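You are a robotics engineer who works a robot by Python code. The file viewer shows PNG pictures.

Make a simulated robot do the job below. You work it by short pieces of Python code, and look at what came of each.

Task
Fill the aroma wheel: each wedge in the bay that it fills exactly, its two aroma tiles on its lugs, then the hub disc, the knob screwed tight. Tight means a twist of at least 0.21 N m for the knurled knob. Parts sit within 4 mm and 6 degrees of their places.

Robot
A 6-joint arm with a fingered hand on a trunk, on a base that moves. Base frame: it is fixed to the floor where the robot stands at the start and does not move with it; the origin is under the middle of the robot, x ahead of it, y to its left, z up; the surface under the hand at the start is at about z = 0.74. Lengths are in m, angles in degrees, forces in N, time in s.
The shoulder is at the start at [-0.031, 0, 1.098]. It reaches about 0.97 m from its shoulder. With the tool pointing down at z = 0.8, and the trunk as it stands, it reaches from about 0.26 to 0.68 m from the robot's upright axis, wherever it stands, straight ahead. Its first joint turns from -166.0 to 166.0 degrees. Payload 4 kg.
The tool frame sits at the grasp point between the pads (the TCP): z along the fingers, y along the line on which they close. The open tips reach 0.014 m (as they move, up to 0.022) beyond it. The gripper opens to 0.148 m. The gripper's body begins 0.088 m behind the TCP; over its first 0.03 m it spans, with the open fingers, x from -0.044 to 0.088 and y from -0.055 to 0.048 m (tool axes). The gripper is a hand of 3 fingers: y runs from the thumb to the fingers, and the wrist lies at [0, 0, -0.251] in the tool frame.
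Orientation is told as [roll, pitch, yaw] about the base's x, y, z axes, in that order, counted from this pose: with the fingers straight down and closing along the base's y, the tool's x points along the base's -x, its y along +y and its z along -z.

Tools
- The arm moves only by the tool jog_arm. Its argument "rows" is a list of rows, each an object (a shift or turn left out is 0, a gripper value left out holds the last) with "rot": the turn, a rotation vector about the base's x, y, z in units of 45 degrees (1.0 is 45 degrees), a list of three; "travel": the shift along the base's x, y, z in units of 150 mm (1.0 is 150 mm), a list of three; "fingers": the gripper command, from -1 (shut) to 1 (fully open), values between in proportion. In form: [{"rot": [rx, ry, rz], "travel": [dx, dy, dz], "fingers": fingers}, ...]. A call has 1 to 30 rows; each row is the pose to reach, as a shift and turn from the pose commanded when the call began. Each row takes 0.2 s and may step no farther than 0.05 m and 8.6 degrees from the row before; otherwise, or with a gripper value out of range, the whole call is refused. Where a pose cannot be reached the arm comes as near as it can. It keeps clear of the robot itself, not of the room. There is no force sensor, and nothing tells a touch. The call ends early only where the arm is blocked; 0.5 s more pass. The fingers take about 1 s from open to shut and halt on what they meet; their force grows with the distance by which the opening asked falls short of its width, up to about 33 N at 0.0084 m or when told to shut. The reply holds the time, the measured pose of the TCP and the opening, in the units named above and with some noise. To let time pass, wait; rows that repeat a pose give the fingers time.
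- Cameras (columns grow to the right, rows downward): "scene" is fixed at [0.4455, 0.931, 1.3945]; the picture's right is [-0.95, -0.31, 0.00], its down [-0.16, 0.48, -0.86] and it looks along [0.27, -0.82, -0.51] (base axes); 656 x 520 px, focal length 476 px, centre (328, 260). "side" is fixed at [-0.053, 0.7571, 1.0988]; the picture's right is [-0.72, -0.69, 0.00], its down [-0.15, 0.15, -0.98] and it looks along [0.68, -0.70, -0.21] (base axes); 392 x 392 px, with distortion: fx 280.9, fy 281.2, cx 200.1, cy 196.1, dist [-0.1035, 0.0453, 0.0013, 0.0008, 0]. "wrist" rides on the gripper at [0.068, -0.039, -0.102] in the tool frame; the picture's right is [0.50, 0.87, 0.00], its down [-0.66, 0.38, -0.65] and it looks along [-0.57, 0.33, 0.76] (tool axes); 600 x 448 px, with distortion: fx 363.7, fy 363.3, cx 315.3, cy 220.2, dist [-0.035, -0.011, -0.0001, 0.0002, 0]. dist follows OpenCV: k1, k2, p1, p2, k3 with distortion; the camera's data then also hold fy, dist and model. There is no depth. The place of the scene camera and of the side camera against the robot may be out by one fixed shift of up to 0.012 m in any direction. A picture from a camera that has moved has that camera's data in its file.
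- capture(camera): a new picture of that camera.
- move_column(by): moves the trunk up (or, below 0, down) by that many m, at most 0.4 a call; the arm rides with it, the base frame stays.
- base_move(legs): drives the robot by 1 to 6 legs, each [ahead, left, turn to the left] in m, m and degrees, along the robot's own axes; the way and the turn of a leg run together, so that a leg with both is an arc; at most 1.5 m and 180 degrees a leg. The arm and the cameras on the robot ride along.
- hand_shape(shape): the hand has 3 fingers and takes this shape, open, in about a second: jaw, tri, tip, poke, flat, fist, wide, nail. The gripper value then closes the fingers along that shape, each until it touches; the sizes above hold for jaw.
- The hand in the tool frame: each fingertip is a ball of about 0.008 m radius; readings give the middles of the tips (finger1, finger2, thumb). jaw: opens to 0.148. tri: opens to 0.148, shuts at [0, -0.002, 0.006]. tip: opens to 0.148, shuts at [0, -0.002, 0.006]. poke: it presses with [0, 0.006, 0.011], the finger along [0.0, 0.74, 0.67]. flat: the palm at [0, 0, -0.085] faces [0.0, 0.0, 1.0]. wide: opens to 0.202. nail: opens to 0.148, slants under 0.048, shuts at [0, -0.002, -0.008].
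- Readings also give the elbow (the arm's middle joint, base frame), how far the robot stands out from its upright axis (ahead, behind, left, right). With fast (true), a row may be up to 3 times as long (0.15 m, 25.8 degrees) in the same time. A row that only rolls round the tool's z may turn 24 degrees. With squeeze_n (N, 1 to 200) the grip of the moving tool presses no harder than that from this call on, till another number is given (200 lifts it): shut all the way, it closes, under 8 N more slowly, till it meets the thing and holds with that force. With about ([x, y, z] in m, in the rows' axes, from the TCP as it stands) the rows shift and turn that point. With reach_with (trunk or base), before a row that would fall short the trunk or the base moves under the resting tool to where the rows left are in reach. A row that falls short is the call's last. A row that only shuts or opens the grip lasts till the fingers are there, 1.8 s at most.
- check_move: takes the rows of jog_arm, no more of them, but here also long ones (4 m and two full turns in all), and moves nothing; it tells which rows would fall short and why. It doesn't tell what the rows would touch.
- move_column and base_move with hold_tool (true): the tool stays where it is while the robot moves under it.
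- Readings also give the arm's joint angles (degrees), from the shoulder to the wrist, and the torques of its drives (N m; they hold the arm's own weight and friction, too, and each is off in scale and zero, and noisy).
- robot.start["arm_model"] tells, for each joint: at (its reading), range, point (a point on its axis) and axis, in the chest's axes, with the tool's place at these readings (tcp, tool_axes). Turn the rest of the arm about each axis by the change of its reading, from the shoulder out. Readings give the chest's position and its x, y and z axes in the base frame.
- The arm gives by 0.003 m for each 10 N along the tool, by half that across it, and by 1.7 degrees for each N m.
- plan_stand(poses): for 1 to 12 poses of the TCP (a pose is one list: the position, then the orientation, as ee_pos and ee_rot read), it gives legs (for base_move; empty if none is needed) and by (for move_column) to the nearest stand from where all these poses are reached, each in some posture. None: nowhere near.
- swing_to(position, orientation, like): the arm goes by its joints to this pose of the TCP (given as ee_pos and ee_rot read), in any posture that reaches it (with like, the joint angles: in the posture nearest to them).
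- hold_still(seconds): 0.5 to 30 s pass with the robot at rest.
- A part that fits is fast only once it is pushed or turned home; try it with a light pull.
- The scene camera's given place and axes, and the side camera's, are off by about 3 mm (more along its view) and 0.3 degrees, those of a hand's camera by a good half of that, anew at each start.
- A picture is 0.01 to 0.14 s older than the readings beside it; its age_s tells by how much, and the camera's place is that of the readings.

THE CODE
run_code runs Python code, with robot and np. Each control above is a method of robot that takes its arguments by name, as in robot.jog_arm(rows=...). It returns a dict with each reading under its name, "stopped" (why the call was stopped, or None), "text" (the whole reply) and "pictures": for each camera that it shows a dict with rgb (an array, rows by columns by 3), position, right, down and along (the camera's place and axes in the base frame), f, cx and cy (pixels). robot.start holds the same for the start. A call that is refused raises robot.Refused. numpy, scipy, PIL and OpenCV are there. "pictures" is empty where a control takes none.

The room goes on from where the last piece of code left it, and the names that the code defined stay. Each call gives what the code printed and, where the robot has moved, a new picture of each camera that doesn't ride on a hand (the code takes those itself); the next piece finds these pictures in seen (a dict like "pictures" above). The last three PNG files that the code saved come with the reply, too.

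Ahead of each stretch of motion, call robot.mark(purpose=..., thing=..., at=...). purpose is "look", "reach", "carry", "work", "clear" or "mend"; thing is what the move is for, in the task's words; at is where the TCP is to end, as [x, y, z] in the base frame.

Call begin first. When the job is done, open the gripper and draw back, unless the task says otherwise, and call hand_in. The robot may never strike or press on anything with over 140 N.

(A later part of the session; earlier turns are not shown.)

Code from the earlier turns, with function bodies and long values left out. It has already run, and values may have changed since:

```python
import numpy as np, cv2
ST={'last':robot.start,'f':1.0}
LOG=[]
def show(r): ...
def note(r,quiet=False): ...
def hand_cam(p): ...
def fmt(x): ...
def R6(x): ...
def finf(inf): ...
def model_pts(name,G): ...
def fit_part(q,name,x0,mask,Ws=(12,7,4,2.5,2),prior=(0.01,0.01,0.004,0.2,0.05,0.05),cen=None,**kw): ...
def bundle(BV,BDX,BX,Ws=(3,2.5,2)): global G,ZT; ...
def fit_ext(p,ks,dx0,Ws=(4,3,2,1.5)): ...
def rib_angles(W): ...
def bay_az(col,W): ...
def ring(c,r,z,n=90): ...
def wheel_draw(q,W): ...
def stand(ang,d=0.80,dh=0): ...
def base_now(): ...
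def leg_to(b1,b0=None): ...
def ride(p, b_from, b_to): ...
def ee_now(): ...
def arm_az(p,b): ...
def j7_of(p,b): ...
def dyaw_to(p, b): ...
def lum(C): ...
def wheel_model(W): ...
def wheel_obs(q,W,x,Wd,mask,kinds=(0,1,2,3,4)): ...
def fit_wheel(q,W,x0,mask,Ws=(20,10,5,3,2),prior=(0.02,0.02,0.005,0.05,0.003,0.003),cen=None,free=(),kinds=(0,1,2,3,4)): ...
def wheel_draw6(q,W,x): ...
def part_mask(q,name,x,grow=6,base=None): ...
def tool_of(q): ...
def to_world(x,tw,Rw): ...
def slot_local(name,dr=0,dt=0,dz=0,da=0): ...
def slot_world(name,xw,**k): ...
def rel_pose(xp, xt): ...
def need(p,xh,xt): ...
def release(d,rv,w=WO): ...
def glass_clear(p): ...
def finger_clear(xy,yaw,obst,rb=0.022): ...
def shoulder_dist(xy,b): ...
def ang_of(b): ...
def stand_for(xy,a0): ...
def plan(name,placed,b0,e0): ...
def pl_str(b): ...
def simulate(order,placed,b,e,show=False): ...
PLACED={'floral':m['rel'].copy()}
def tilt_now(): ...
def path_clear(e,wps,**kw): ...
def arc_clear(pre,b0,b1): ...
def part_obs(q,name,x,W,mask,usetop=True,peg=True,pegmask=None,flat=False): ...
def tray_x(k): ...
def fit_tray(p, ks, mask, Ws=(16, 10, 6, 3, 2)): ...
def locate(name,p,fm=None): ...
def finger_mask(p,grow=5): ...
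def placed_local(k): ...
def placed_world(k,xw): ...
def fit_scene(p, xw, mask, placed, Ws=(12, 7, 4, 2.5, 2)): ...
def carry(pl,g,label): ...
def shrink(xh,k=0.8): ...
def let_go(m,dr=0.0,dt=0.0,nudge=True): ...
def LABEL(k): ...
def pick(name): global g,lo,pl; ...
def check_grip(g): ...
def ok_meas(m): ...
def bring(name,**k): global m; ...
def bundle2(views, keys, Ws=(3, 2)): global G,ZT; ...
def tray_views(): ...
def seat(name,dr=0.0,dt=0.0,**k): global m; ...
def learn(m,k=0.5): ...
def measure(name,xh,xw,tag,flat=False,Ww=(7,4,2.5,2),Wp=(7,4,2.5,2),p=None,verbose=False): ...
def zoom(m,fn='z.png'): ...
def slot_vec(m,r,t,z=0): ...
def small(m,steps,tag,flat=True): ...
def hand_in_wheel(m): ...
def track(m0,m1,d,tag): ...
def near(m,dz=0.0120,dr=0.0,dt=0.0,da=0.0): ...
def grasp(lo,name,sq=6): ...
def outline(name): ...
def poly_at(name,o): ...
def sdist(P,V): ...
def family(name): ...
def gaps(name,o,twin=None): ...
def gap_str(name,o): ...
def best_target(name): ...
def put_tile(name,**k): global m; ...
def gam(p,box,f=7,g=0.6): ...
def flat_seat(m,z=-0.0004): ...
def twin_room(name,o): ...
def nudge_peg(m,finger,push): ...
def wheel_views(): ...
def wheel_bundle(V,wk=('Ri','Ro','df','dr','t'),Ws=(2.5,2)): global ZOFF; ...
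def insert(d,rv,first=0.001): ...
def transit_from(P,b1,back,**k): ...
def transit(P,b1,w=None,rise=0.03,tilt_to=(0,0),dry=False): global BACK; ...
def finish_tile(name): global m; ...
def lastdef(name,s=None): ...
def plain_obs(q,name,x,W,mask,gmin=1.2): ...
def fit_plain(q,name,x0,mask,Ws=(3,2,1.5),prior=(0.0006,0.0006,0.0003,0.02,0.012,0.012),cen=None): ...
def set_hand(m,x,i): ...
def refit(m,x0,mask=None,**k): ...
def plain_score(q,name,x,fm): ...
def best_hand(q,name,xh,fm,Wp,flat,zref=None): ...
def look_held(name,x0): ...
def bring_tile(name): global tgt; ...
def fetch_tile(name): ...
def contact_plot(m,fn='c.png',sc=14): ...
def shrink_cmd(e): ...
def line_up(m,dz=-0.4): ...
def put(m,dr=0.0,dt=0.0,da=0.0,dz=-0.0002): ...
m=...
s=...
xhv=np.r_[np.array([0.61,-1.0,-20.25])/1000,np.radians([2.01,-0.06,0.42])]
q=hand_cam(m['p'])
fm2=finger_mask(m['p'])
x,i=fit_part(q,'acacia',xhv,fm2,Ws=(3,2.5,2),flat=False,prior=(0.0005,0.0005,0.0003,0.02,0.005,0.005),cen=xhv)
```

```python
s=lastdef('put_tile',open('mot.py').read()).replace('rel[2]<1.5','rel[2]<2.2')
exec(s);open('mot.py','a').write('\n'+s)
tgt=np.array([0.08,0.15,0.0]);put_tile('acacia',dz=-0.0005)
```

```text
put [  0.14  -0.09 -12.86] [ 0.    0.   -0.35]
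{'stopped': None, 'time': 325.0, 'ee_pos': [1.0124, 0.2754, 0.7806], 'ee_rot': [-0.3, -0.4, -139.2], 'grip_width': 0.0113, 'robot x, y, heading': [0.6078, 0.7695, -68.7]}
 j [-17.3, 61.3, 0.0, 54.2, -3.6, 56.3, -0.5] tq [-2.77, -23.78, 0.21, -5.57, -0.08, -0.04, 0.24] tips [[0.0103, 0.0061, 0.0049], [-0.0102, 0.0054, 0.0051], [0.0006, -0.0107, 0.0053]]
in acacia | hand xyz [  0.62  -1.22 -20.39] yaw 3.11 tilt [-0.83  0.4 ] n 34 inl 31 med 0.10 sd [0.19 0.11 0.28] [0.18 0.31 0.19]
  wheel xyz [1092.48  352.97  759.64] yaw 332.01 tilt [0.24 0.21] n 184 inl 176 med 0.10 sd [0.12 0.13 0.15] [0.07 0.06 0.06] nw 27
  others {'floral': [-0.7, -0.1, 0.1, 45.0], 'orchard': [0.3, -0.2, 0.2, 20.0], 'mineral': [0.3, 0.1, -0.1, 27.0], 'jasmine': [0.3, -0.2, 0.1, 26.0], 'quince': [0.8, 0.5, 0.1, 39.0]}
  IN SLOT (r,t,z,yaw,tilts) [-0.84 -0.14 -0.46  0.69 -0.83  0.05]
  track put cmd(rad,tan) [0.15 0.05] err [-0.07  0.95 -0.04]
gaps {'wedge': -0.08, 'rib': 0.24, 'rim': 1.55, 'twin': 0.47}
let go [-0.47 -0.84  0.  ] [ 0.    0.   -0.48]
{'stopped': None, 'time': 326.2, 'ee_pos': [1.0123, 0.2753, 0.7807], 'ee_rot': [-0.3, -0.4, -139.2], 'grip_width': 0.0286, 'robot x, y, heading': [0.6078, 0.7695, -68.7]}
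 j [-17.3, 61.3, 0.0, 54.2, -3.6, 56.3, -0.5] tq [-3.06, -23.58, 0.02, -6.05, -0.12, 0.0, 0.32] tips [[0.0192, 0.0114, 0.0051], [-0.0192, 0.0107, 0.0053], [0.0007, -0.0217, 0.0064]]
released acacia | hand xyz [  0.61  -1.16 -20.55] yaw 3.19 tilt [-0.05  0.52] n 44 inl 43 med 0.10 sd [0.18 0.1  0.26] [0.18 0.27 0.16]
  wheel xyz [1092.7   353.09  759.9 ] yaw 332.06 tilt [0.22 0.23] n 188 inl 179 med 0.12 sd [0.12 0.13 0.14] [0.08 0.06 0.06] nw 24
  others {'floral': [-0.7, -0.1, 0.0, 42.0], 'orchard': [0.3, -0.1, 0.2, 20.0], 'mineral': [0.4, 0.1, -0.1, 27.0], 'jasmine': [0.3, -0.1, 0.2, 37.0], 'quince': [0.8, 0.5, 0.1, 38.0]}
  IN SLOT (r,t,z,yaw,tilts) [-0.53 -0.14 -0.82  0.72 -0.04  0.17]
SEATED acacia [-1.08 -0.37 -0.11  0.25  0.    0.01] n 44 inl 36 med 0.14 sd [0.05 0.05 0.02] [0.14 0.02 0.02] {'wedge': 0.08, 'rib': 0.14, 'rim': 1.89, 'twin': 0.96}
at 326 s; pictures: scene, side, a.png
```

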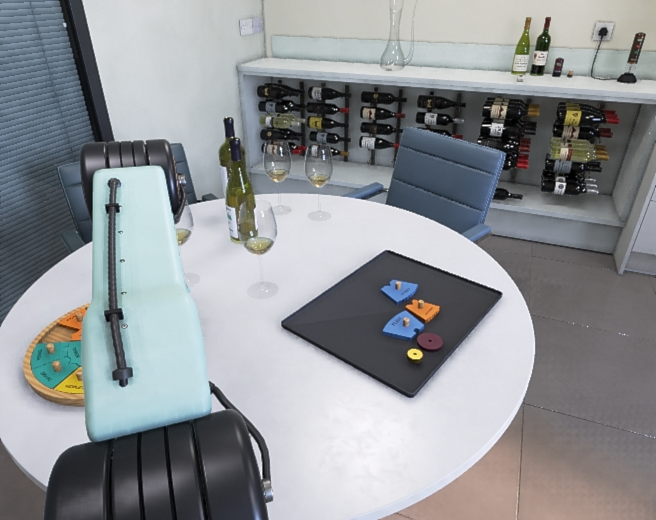

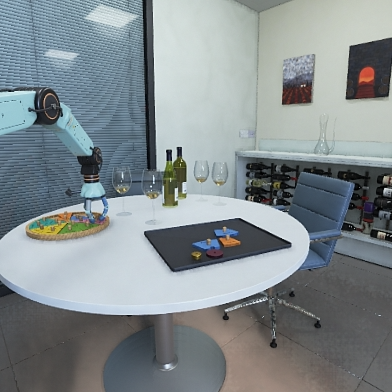

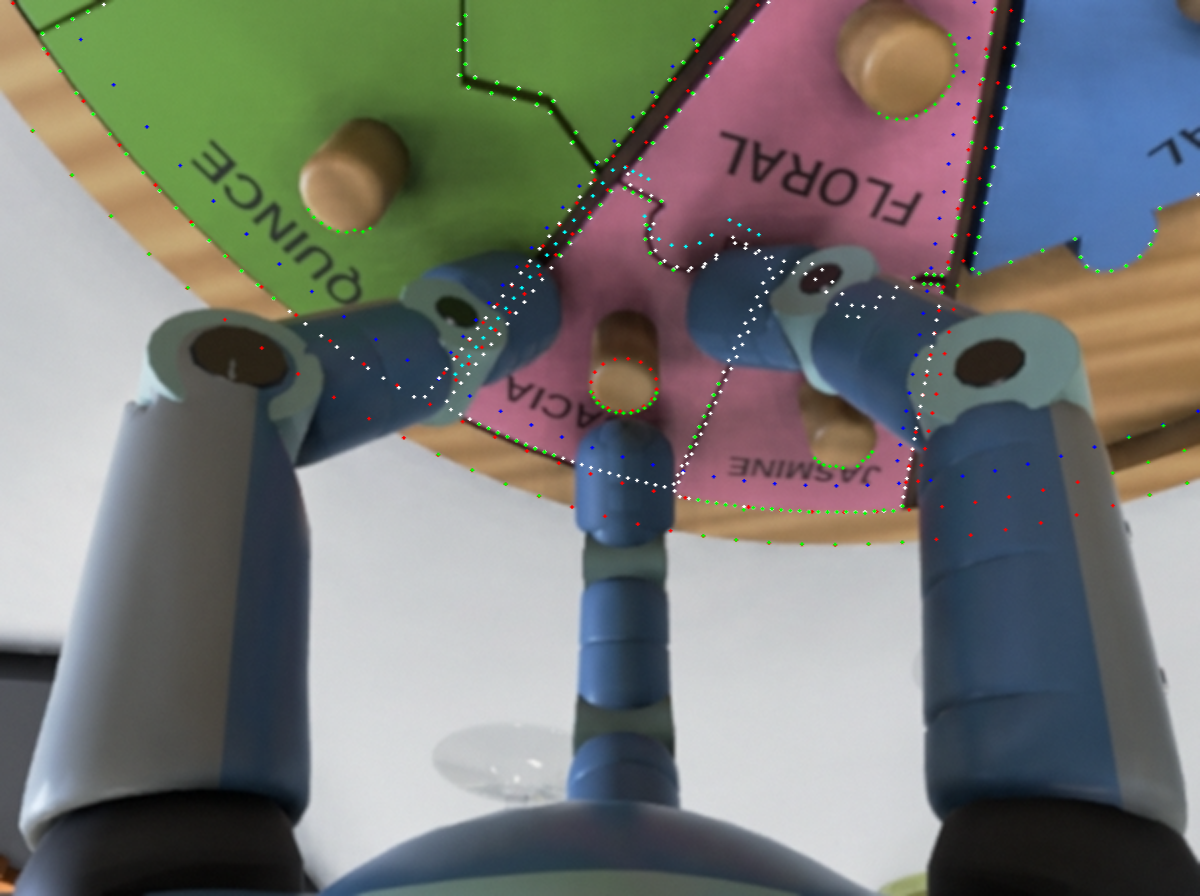

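```python
for k in ['apricot','chalk','flint']: print(pl_str(plan(k,PLACED,base_now(),ee_now())))
fetch_tile('apricot')
```

```text
apricot  T 126 W 102 yaw -138->74 j7 -30->155 turns 13 124 fingers 13.9 glass 166
chalk    T 138 W 93 yaw -84->71 j7 -67->141 turns 28 159 fingers 28.9 glass 61
flint    T 114 W 94 yaw -138->160 j7 -41->47 turns 2 42 fingers 18.3 glass 34
apricot  T 126 W 102 yaw -138->74 j7 -30->155 turns 13 124 fingers 13.9 glass 166
transit d [-0.484 -0.144  0.049] turn -13 j7 -31 bow 0.03 glass 0.061 arc [0.254 0.768]
base [0.4248, 0.6799, -54.7] for [  0.43    0.677 -54.5  ] [] None
{'stopped': None, 'time': 332.4, 'ee_pos': [0.5079, 0.0381, 0.8302], 'ee_rot': [-0.2, 0.0, -138.3], 'grip_width': 0.0282, 'robot x, y, heading': [0.4248, 0.6799, -54.7]}
 j [27.0, 57.2, 0.0, 54.9, 4.6, 60.3, -35.6] tq [0.41, -23.37, 0.46, -5.97, -0.18, -0.08, 0.3] tips [[0.0192, 0.0114, 0.0051], [-0.0192, 0.0107, 0.0053], [0.0007, -0.0217, 0.0064]]
camera off [-0.1  0.2 -0.9 -6.1  1.1 -0.4] med 0.07 n 115
found apricot xyz [509.72  38.28 751.29] yaw 158.46 tilt [ 0.01 -0.01] n 57 inl 57 med 0.07 sd [0.05 0.06 0.15] [0.1  0.06 0.06] | off [-0.  -0.  -0.1] | move [  2.1  -0.5 -59.8]
{'stopped': None, 'time': 335.1, 'ee_pos': [0.5102, 0.0373, 0.7712], 'ee_rot': [-0.2, 0.1, -138.3], 'grip_width': 0.0078, 'robot x, y, heading': [0.4245, 0.6797, -54.7]}
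 j [26.5, 63.5, 0.0, 52.3, 4.7, 56.6, -35.4] tq [-0.02, -23.56, 0.5, -5.95, -0.09, -0.02, 0.3] tips [[0.0109, 0.0069, 0.0054], [-0.0114, 0.0074, 0.0054], [-0.0004, -0.0098, 0.0056]]
held xyz [  0.4    0.44 -19.2 ] yaw -63.05 tilt [ 0.07 -0.53] n 67 inl 66 med 0.11 sd [0.09 0.04 0.13] [0.17 0.24 0.24]
target [0.05 0.06 0.03] {'wedge': 1.47, 'rib': 0.77, 'rim': 0.93, 'twin': 0.82}
transit d [0.529 0.442 0.064] turn -124 j7 149 bow 0.00 glass 0.106 arc [0.166 0.77 ]
base [0.7267, 0.8027, -79.0] for [  0.723   0.805 -78.5  ] [] None
{'stopped': None, 'time': 343.1, 'ee_pos': [1.202, 0.3706, 0.8335], 'ee_rot': [0.4, -0.2, 73.4], 'grip_width': 0.0084, 'robot x, y, heading': [0.7267, 0.8027, -79.0]}
 j [-35.4, 56.8, 0.0, 56.5, -5.9, 59.9, 155.7] tq [-4.0, -23.04, 0.41, -6.49, -0.16, -0.02, 0.31] tips [[0.0109, 0.0069, 0.0054], [-0.0114, 0.0065, 0.0046], [0.0003, -0.0094, 0.0047]]
hover apricot | hand xyz [  0.35   0.79 -18.86] yaw -63.30 tilt [-1.58 -0.31] n 62 inl 61 med 0.16 sd [0.11 0.04 0.15] [0.22 0.27 0.25]
  wheel xyz [1095.32  353.22  759.39] yaw 332.21 tilt [-0.14 -0.04] n 345 inl 339 med 0.07 sd [0.08 0.11 0.13] [0.06 0.06 0.07] nw 24
  others {'floral': [-0.4, -0.1, -0.1, 21.0], 'stone': [-0.9, -0.4, -0.1, 59.0], 'citrus': [-0.2, 0.4, -0.1, 18.0], 'herbal': [-0.4, 0.1, 0.4, 21.0], 'orchard': [0.5, -0.1, 0.1, 25.0], 'mineral': [0.5, -0.1, -0.1, 45.0], 'fennel': [-0.4, -0.6, 0.2, 7.0], 'peach': [-0.7, -0.0, -0.0, 41.0], 'thyme': [0.5, 0.6, 0.0, 53.0], 'lemon': [0.4, -0.4, -0.0, 23.0], 'lime': [0.6, -1.1, 0.1, 8.0]}
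  IN SLOT (r,t,z,yaw,tilts) [-5.35 -0.68 56.52 -0.34  0.06 -1.37]
near [  5.5   1.7 -44.5] [-0.34  1.01  0.37]
{'stopped': None, 'time': 344.5, 'ee_pos': [1.2077, 0.3719, 0.7913], 'ee_rot': [1.1, 0.3, 74.0], 'grip_width': 0.0085, 'robot x, y, heading': [0.7269, 0.8028, -79.0]}
 j [-35.7, 61.9, 0.0, 53.6, -6.9, 58.2, 156.2] tq [-4.22, -23.5, 0.07, -5.86, -0.14, -0.1, 0.31] tips [[0.0109, 0.0069, 0.0054], [-0.0114, 0.0065, 0.0046], [0.0003, -0.0094, 0.0047]]
near apricot | hand xyz [  0.06   0.97 -18.59] yaw -62.59 tilt [-1.13 -2.05] n 61 inl 53 med 0.35 sd [0.11 0.06 0.18] [0.22 0.32 0.43]
  wheel xyz [1095.81  352.51  759.79] yaw 332.35 tilt [-0.23 -0.01] n 287 inl 284 med 0.07 sd [0.06 0.1  0.1 ] [0.06 0.05 0.06] nw 30
  others {'stone': [-0.9, -0.3, -0.1, 40.0], 'citrus': [-0.1, 0.1, -0.1, 11.0], 'herbal': [-0.4, -0.1, 0.4, 27.0], 'mineral': [0.4, -0.1, -0.1, 27.0], 'fennel': [-0.6, -0.7, 0.2, 28.0], 'peach': [-0.7, -0.2, 0.0, 37.0], 'thyme': [0.6, 0.6, 0.3, 59.0], 'lemon': [0.5, -0.5, 0.0, 17.0], 'lime': [-0.1, -1.5, 0.1, 11.0]}
  IN SLOT (r,t,z,yaw,tilts) [-0.49 -0.33 12.9   0.78  1.85 -0.91]
  track near cmd(rad,tan) [2.78 5.09] err [-0.   -0.37  0.54]
target [ 0.   -0.    0.01] {'wedge': 1.56, 'rib': 0.84, 'rim': 0.97, 'twin': 0.85} now {'wedge': 0.9, 'rib': 0.53, 'rim': 1.07, 'twin': 0.13}
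at 344 s; pictures: scene, side, a.png, b.png, c.png
```

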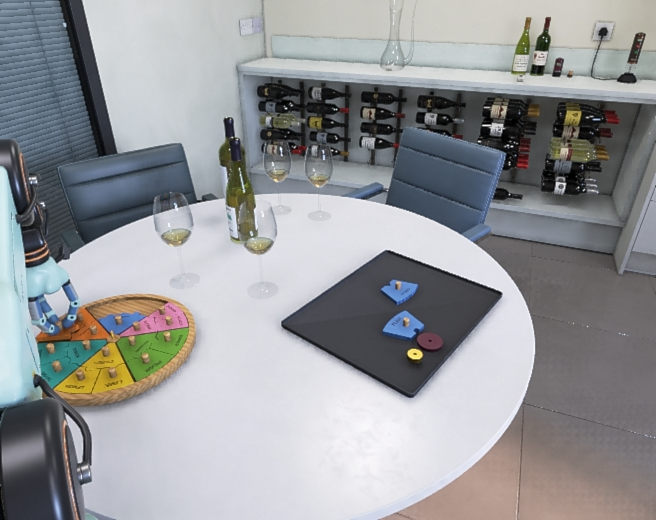

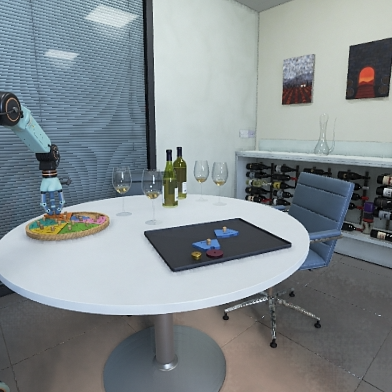

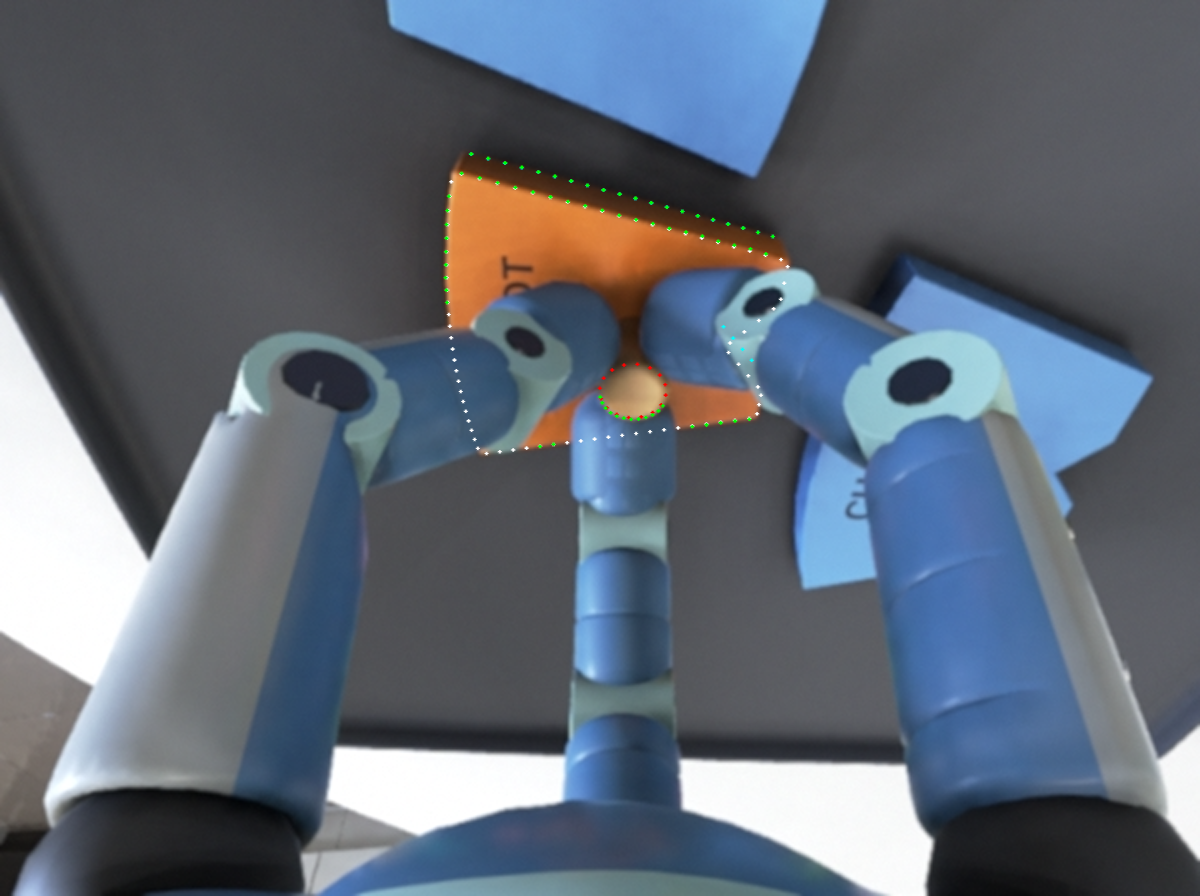

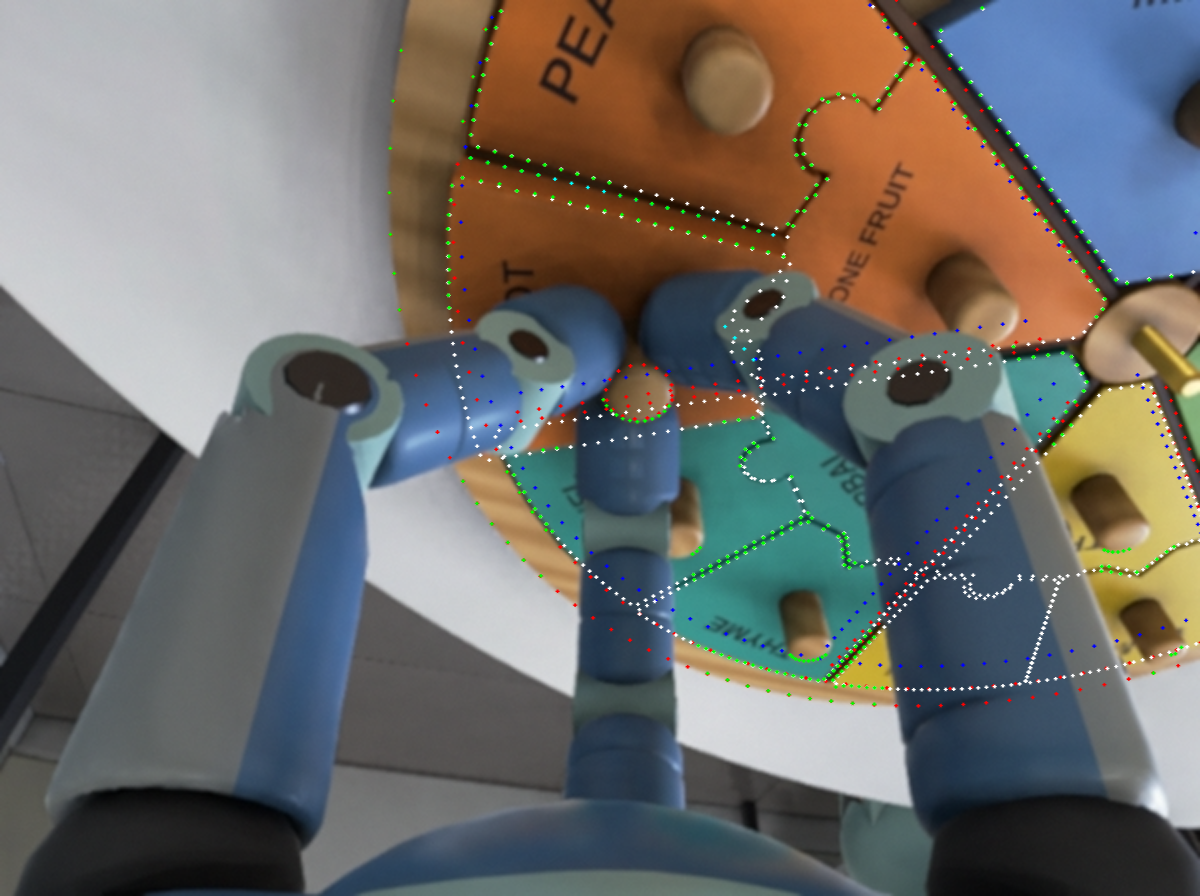

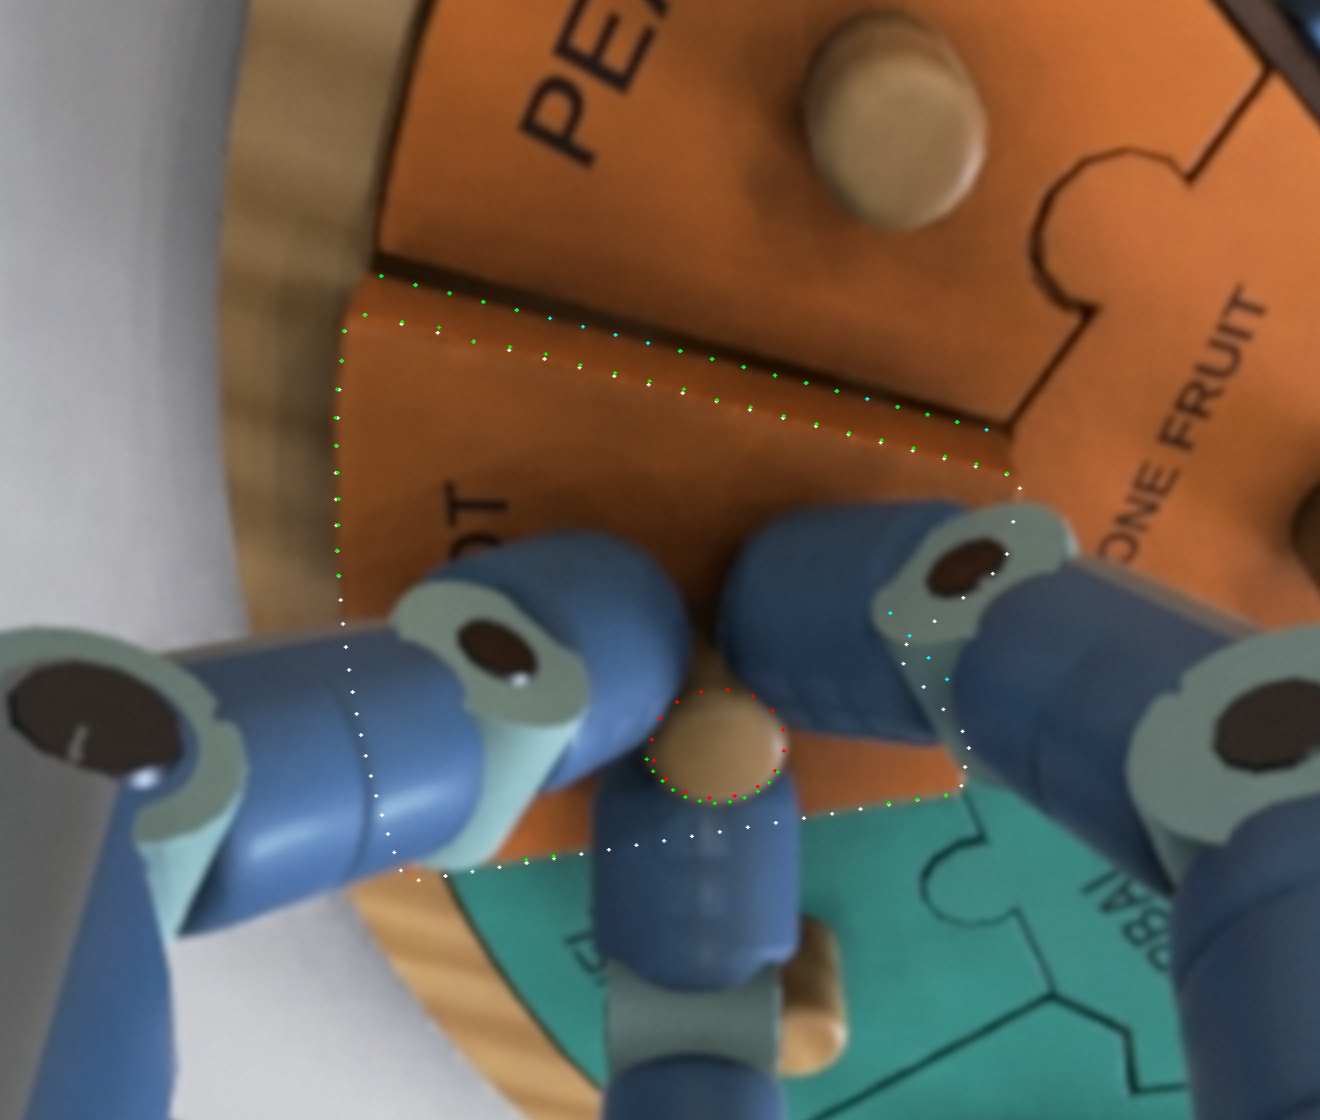

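```python
xhv=np.r_[np.array([0.35,0.79,-18.86])/1000,np.radians([-63.3,-1.58,-0.31])]
xn=m['xh'].copy();set_hand(m,xhv,m['ih']);set_hand(m,(xhv*2+xn)/3,m['ih']);print(gap_str('apricot',m['rel'][[0,1,3]]))
tgt=np.array([-0.2,0.0,0.0]);print(gap_str('apricot',tgt))
put_tile('apricot',dz=-0.0003)
```

```text
IN SLOT [-0.21 -0.15 12.63  0.09  0.09 -0.53]
  IN SLOT [-0.3  -0.21 12.72  0.32  0.68 -0.66]
{'wedge': 1.34, 'rib': 0.76, 'rim': 1.11, 'twin': 0.47}
{'wedge': 1.41, 'rib': 0.8, 'rim': 1.18, 'twin': 0.8}
put [  0.04   0.09 -13.02] [ 0.    0.   -0.26]
{'stopped': None, 'time': 346.2, 'ee_pos': [1.2073, 0.3736, 0.7785], 'ee_rot': [1.0, 0.3, 73.5], 'grip_width': 0.007, 'robot x, y, heading': [0.7269, 0.8028, -79.0]}
 j [-35.6, 63.2, 0.0, 53.2, -6.9, 57.4, 156.8] tq [-4.6, -22.41, 0.21, -5.22, -0.13, -0.1, 0.3] tips [[0.0109, 0.0069, 0.0054], [-0.0111, 0.0063, 0.0045], [0.0005, -0.0086, 0.0063]]
in apricot | hand xyz [  0.33   0.93 -18.98] yaw -63.10 tilt [-0.9  -1.39] n 45 inl 45 med 0.09 sd [0.15 0.06 0.17] [0.26 0.32 0.34]
  wheel xyz [1095.39  352.92  759.68] yaw 332.34 tilt [-0.35  0.04] n 284 inl 278 med 0.07 sd [0.05 0.09 0.09] [0.06 0.04 0.05] nw 32
  others {'stone': [-1.0, -0.3, -0.1, 39.0], 'citrus': [-0.3, -0.1, -3.3, 13.0], 'herbal': [-0.4, 0.0, 0.4, 28.0], 'mineral': [0.4, -0.2, -0.1, 26.0], 'fennel': [-0.6, -0.6, 0.1, 36.0], 'peach': [-0.8, -0.2, -0.0, 28.0], 'thyme': [0.5, 0.7, 0.3, 58.0], 'lemon': [0.3, -0.5, 0.0, 13.0], 'lime': [0.9, 0.3, 0.1, 11.0]}
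  IN SLOT (r,t,z,yaw,tilts) [-0.34  0.49  0.34 -0.22  1.38 -0.53]
  track put cmd(rad,tan) [-0.04  0.09] err [-0.43  0.22  0.71]
gaps {'wedge': 0.92, 'rib': 0.2, 'rim': 1.13, 'twin': 1.11}
let go [ 0.23 -0.46 -0.14] [0. 0. 0.]
{'stopped': None, 'time': 347.7, 'ee_pos': [1.2077, 0.3717, 0.7791], 'ee_rot': [1.0, 0.2, 73.5], 'grip_width': 0.0274, 'robot x, y, heading': [0.7268, 0.8028, -79.0]}
 j [-35.6, 63.2, 0.0, 53.3, -6.9, 57.3, 156.8] tq [-4.83, -24.04, 0.13, -6.45, 0.04, -0.51, 0.26] tips [[0.0109, 0.0041, 0.0009], [-0.0107, 0.0062, 0.0016], [-0.0005, -0.013, 0.0013]]
released apricot | hand xyz [  0.09  -0.23 -16.93] yaw -62.73 tilt [1.23 0.52] n 47 inl 45 med 0.12 sd [0.19 0.06 0.2 ] [0.37 0.37 0.34]
  wheel xyz [1094.93  353.36  759.9 ] yaw 332.44 tilt [-0.27 -0.01] n 273 inl 269 med 0.09 sd [0.05 0.1  0.09] [0.06 0.04 0.05] nw 31
  others {'stone': [-1.0, -0.4, -0.2, 40.0], 'citrus': [-0.2, 0.1, -0.1, 8.0], 'herbal': [-0.4, -0.1, 0.4, 18.0], 'mineral': [0.5, -0.2, -0.1, 26.0], 'fennel': [-0.6, -0.6, 0.3, 40.0], 'peach': [-0.8, -0.3, 0.0, 29.0], 'thyme': [0.5, 0.7, 0.2, 57.0], 'lemon': [0.4, -0.5, 0.0, 12.0], 'lime': [0.9, 0.2, 0.1, 12.0]}
  IN SLOT (r,t,z,yaw,tilts) [ 0.55 -0.28  1.2   0.14  0.64  2.24]
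Traceback (most recent call last):
  File "code104", line 4, in <module>
    put_tile('apricot',dz=-0.0003)
    ~~~~~~~~^^^^^^^^^^^^^^^^^^^^^^
AssertionError: check seat
at 348 s; pictures: scene, side, a.png
```

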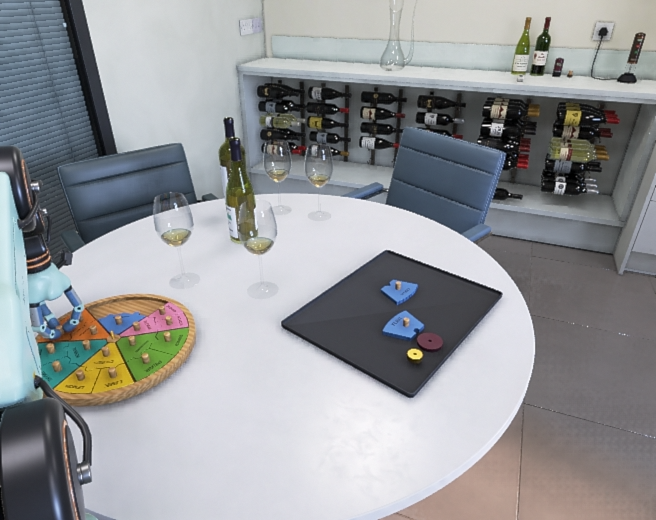

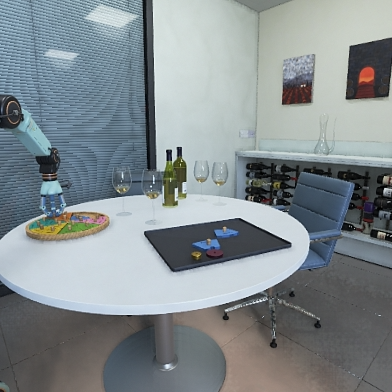

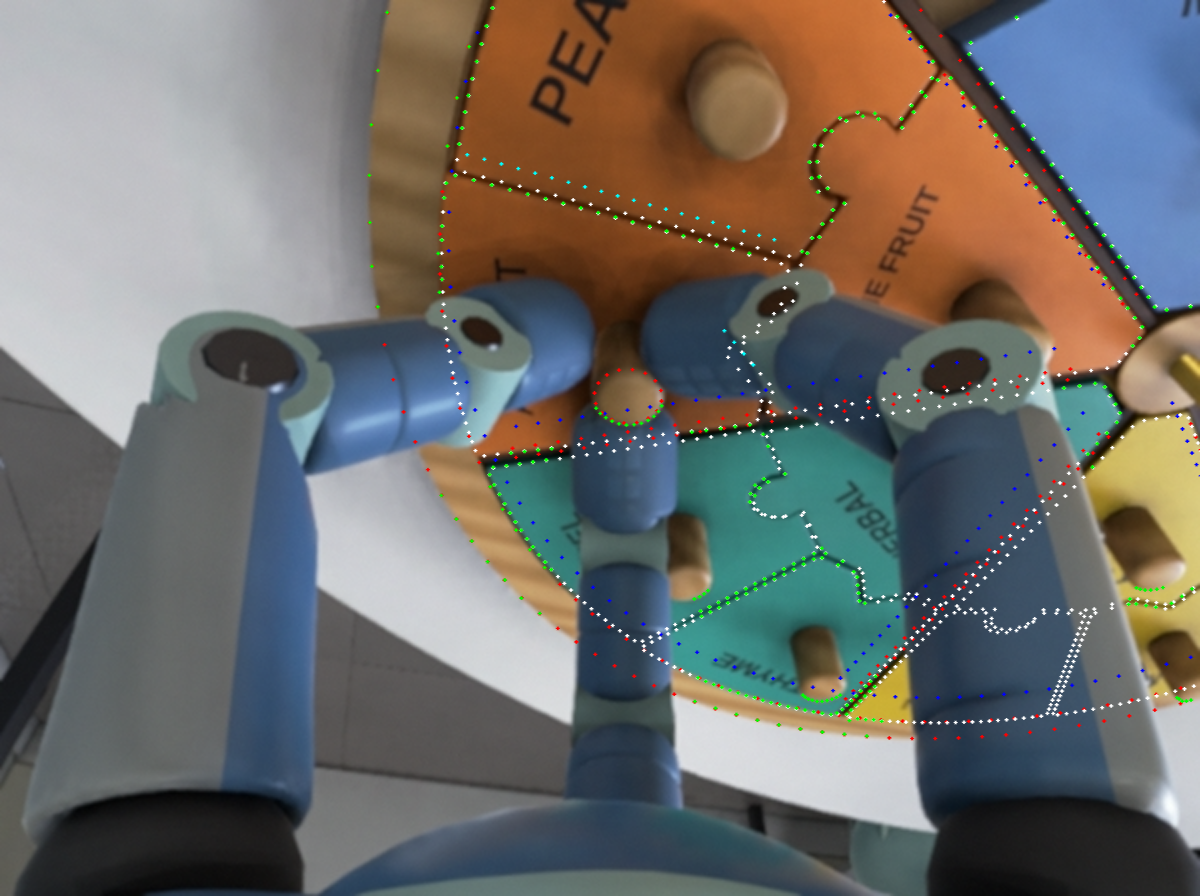

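```python
r=robot.capture(camera='wrist');show(r);note(r,True)
m=measure('apricot',m['xh'],m['xw'],'released apricot 2',flat=True);m['im'].save('a.png');zoom(m,'b.png')
```

```text
{'stopped': None, 'time': None, 'ee_pos': None, 'ee_rot': None, 'grip_width': None, 'robot x, y, heading': None}
 j None tq None tips None
Traceback (most recent call last):
  File "code105", line 2, in <module>
    m=measure('apricot',m['xh'],m['xw'],'released apricot 2',flat=True);m['im'].save('a.png');zoom(m,'b.png')
KeyError: 'fingertips'
at 348 s; pictures: none, as the robot has not moved
```

```python
print(r['text'][:600]);LOG.pop();ST['last']=LOG[-1]
m=measure('apricot',m['xh'],m['xw'],'released apricot 2',flat=True);m['im'].save('a.png');zoom(m,'b.png')
```

```text
taken
released apricot 2 | hand xyz [  0.07  -0.22 -16.9 ] yaw -62.72 tilt [1.25 0.55] n 45 inl 44 med 0.10 sd [0.13 0.06 0.15] [0.27 0.27 0.24]
  wheel xyz [1094.94  353.38  759.89] yaw 332.44 tilt [-0.27 -0.01] n 273 inl 269 med 0.08 sd [0.05 0.1  0.09] [0.05 0.04 0.05] nw 31
  others {'stone': [-1.0, -0.4, -0.2, 40.0], 'citrus': [-0.2, 0.1, -0.1, 8.0], 'herbal': [-0.5, -0.1, 0.4, 19.0], 'mineral': [0.5, -0.2, -0.1, 26.0], 'fennel': [-0.7, -0.6, 0.3, 40.0], 'peach': [-0.8, -0.3, -0.0, 28.0], 'thyme': [0.5, 0.7, 0.2, 58.0], 'lemon': [0.4, -0.5, 0.0, 12.0], 'lime': [0.9, 0.2, 0.1, 11.0]}
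  IN SLOT (r,t,z,yaw,tilts) [ 0.52 -0.32  1.22  0.15  0.63  2.27]
at 348 s; pictures: a.png, b.png
```

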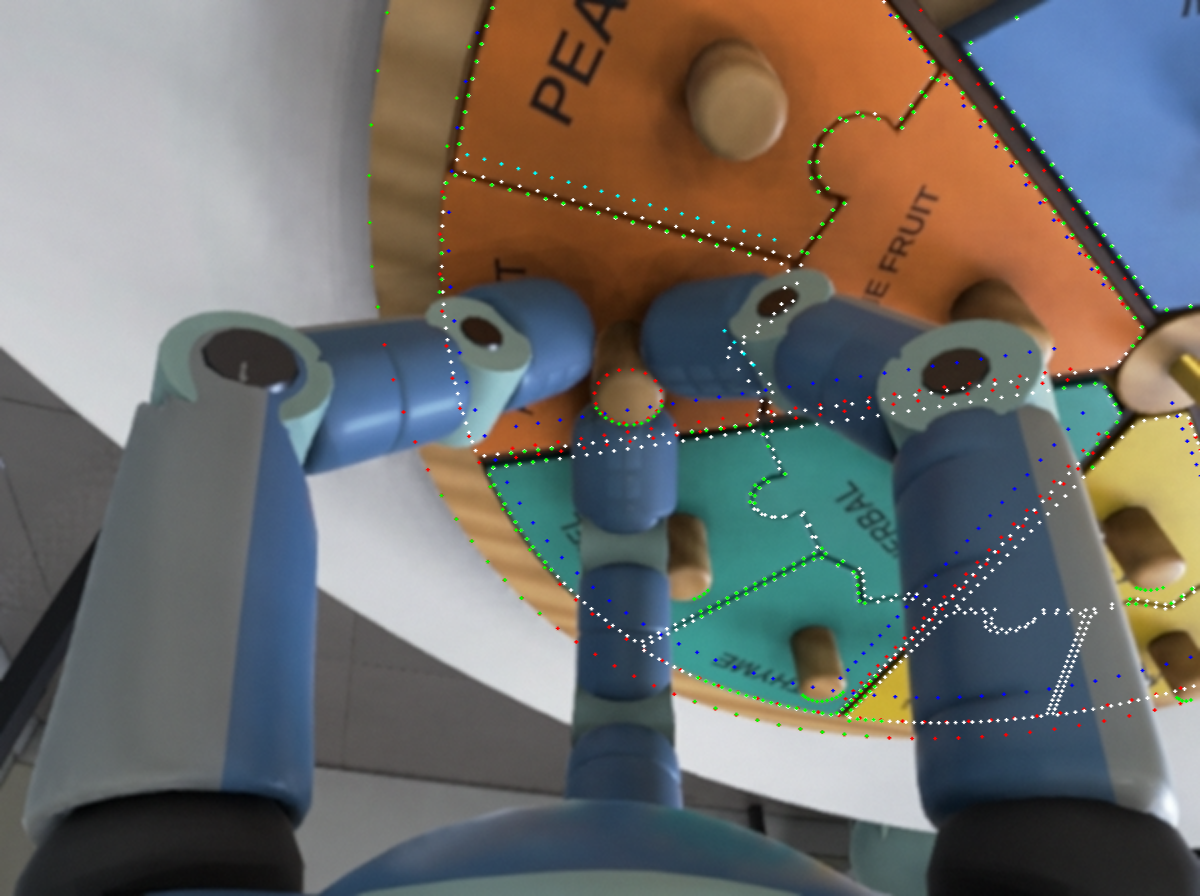

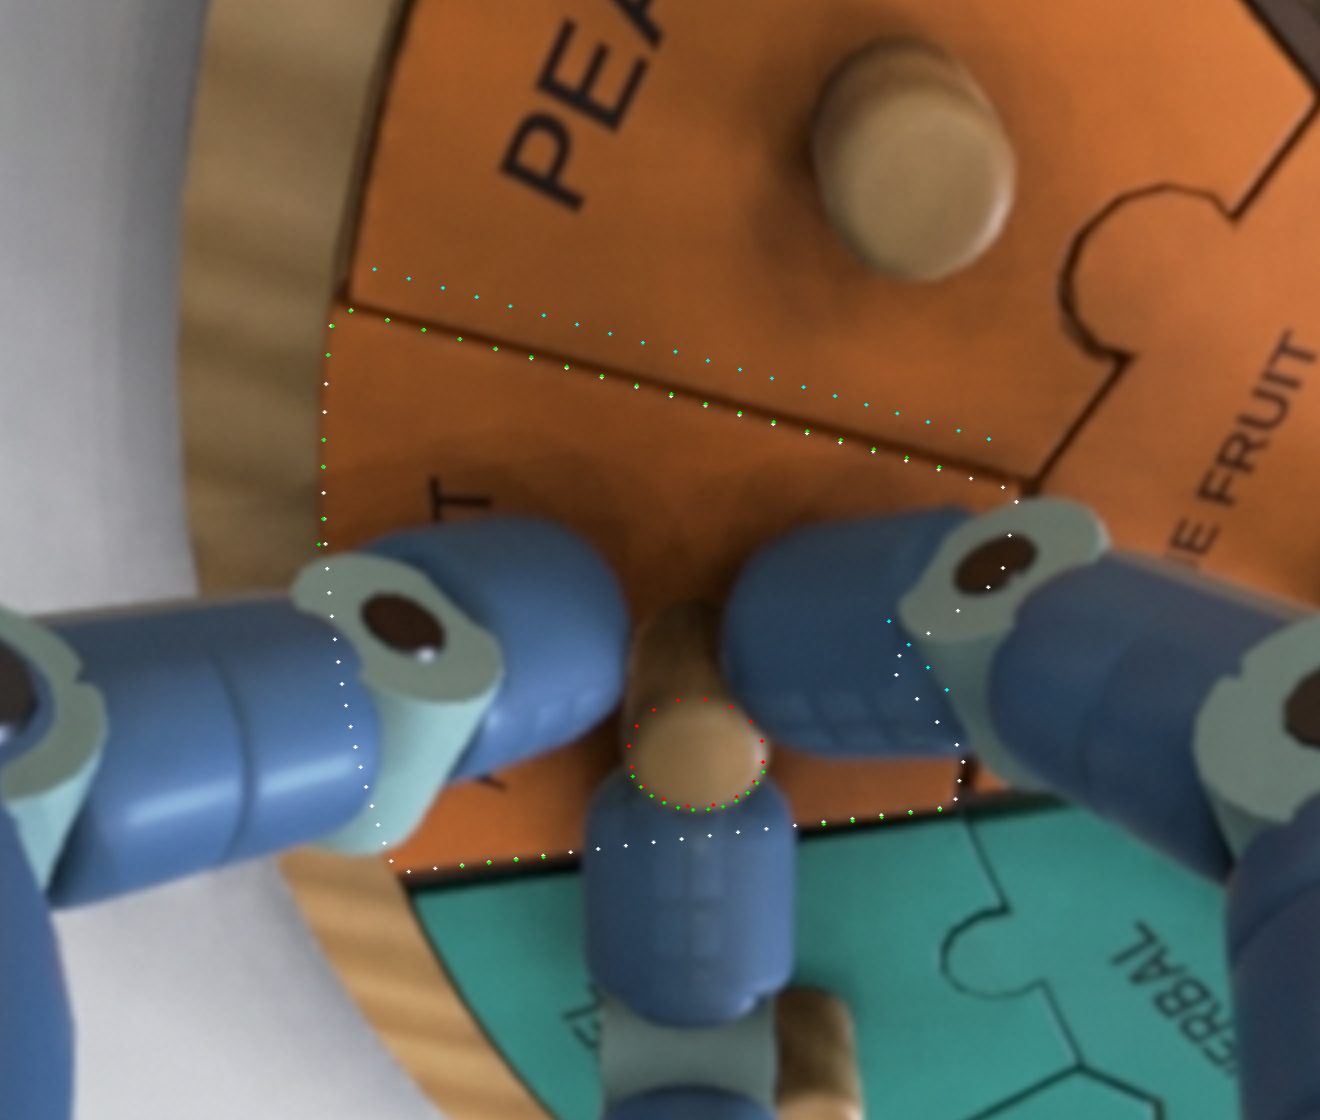

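```python
print(flat_seat(m,-0.0001)[0],finf(flat_seat(m,-0.0001)[1]))
note(robot.jog_arm(rows=[{'travel':[0,0,z/0.15],'fingers':ST['f']} for z in (0.0015,0.0035,0.0045)]))
xh=m['xh'].copy();xh[2]-=0.0055;xh[4:]=np.radians([-0.4,-0.4])
m=measure('apricot',xh,m['xw'],'released apricot 3',flat=True,Wp=(12,7,4,2.5,2));m['im'].save('a.png');zoom(m,'b.png');print(flat_seat(m,-0.0001)[0],finf(flat_seat(m,-0.0001)[1]))
```

```text
[ 1.34328114  0.08060063 -0.0957733  -0.55592015  0.00125255  0.00060166] n 39 inl 31 med 0.22 sd [0.06 0.07 0.02] [0.18 0.02 0.02]
{'stopped': None, 'time': 348.7, 'ee_pos': [1.2088, 0.3719, 0.7815], 'ee_rot': [1.0, 0.2, 73.5], 'grip_width': 0.0271, 'robot x, y, heading': [0.7269, 0.8028, -79.0]}
 j [-35.7, 62.9, 0.0, 53.1, -6.9, 57.7, 156.8] tq [-3.95, -23.49, 0.49, -6.27, -0.13, -0.01, 0.26] tips [[0.0183, 0.0107, 0.0062], [-0.0194, 0.0112, 0.0057], [-0.0007, -0.0224, 0.0063]]
released apricot 3 | hand xyz [  0.21   0.23 -21.91] yaw -62.58 tilt [-0.68  0.27] n 47 inl 45 med 0.09 sd [0.13 0.06 0.2 ] [0.18 0.28 0.18]
  wheel xyz [1094.95  352.58  758.98] yaw 332.41 tilt [-0.23 -0.03] n 281 inl 272 med 0.09 sd [0.05 0.09 0.1 ] [0.05 0.04 0.06] nw 27
  others {'stone': [-0.9, -0.3, -0.1, 43.0], 'herbal': [-0.4, -0.1, 0.5, 25.0], 'mineral': [0.4, -0.1, -0.1, 26.0], 'fennel': [0.6, -0.5, 0.1, 40.0], 'peach': [-0.7, -0.1, 0.0, 26.0], 'thyme': [0.5, 0.6, 0.3, 65.0], 'lemon': [0.4, -0.6, -0.0, 20.0], 'lime': [0.8, 0.2, 0.1, 9.0]}
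  IN SLOT (r,t,z,yaw,tilts) [ 0.94 -0.14 -0.06  0.34 -0.07  0.5 ]
[ 1.02101494 -0.06406443 -0.09801622 -0.00590875 -0.00043441  0.00058678] n 46 inl 45 med 0.12 sd [0.06 0.05 0.02] [0.11 0.02 0.02]
at 349 s; pictures: scene, side, a.png, b.png
```

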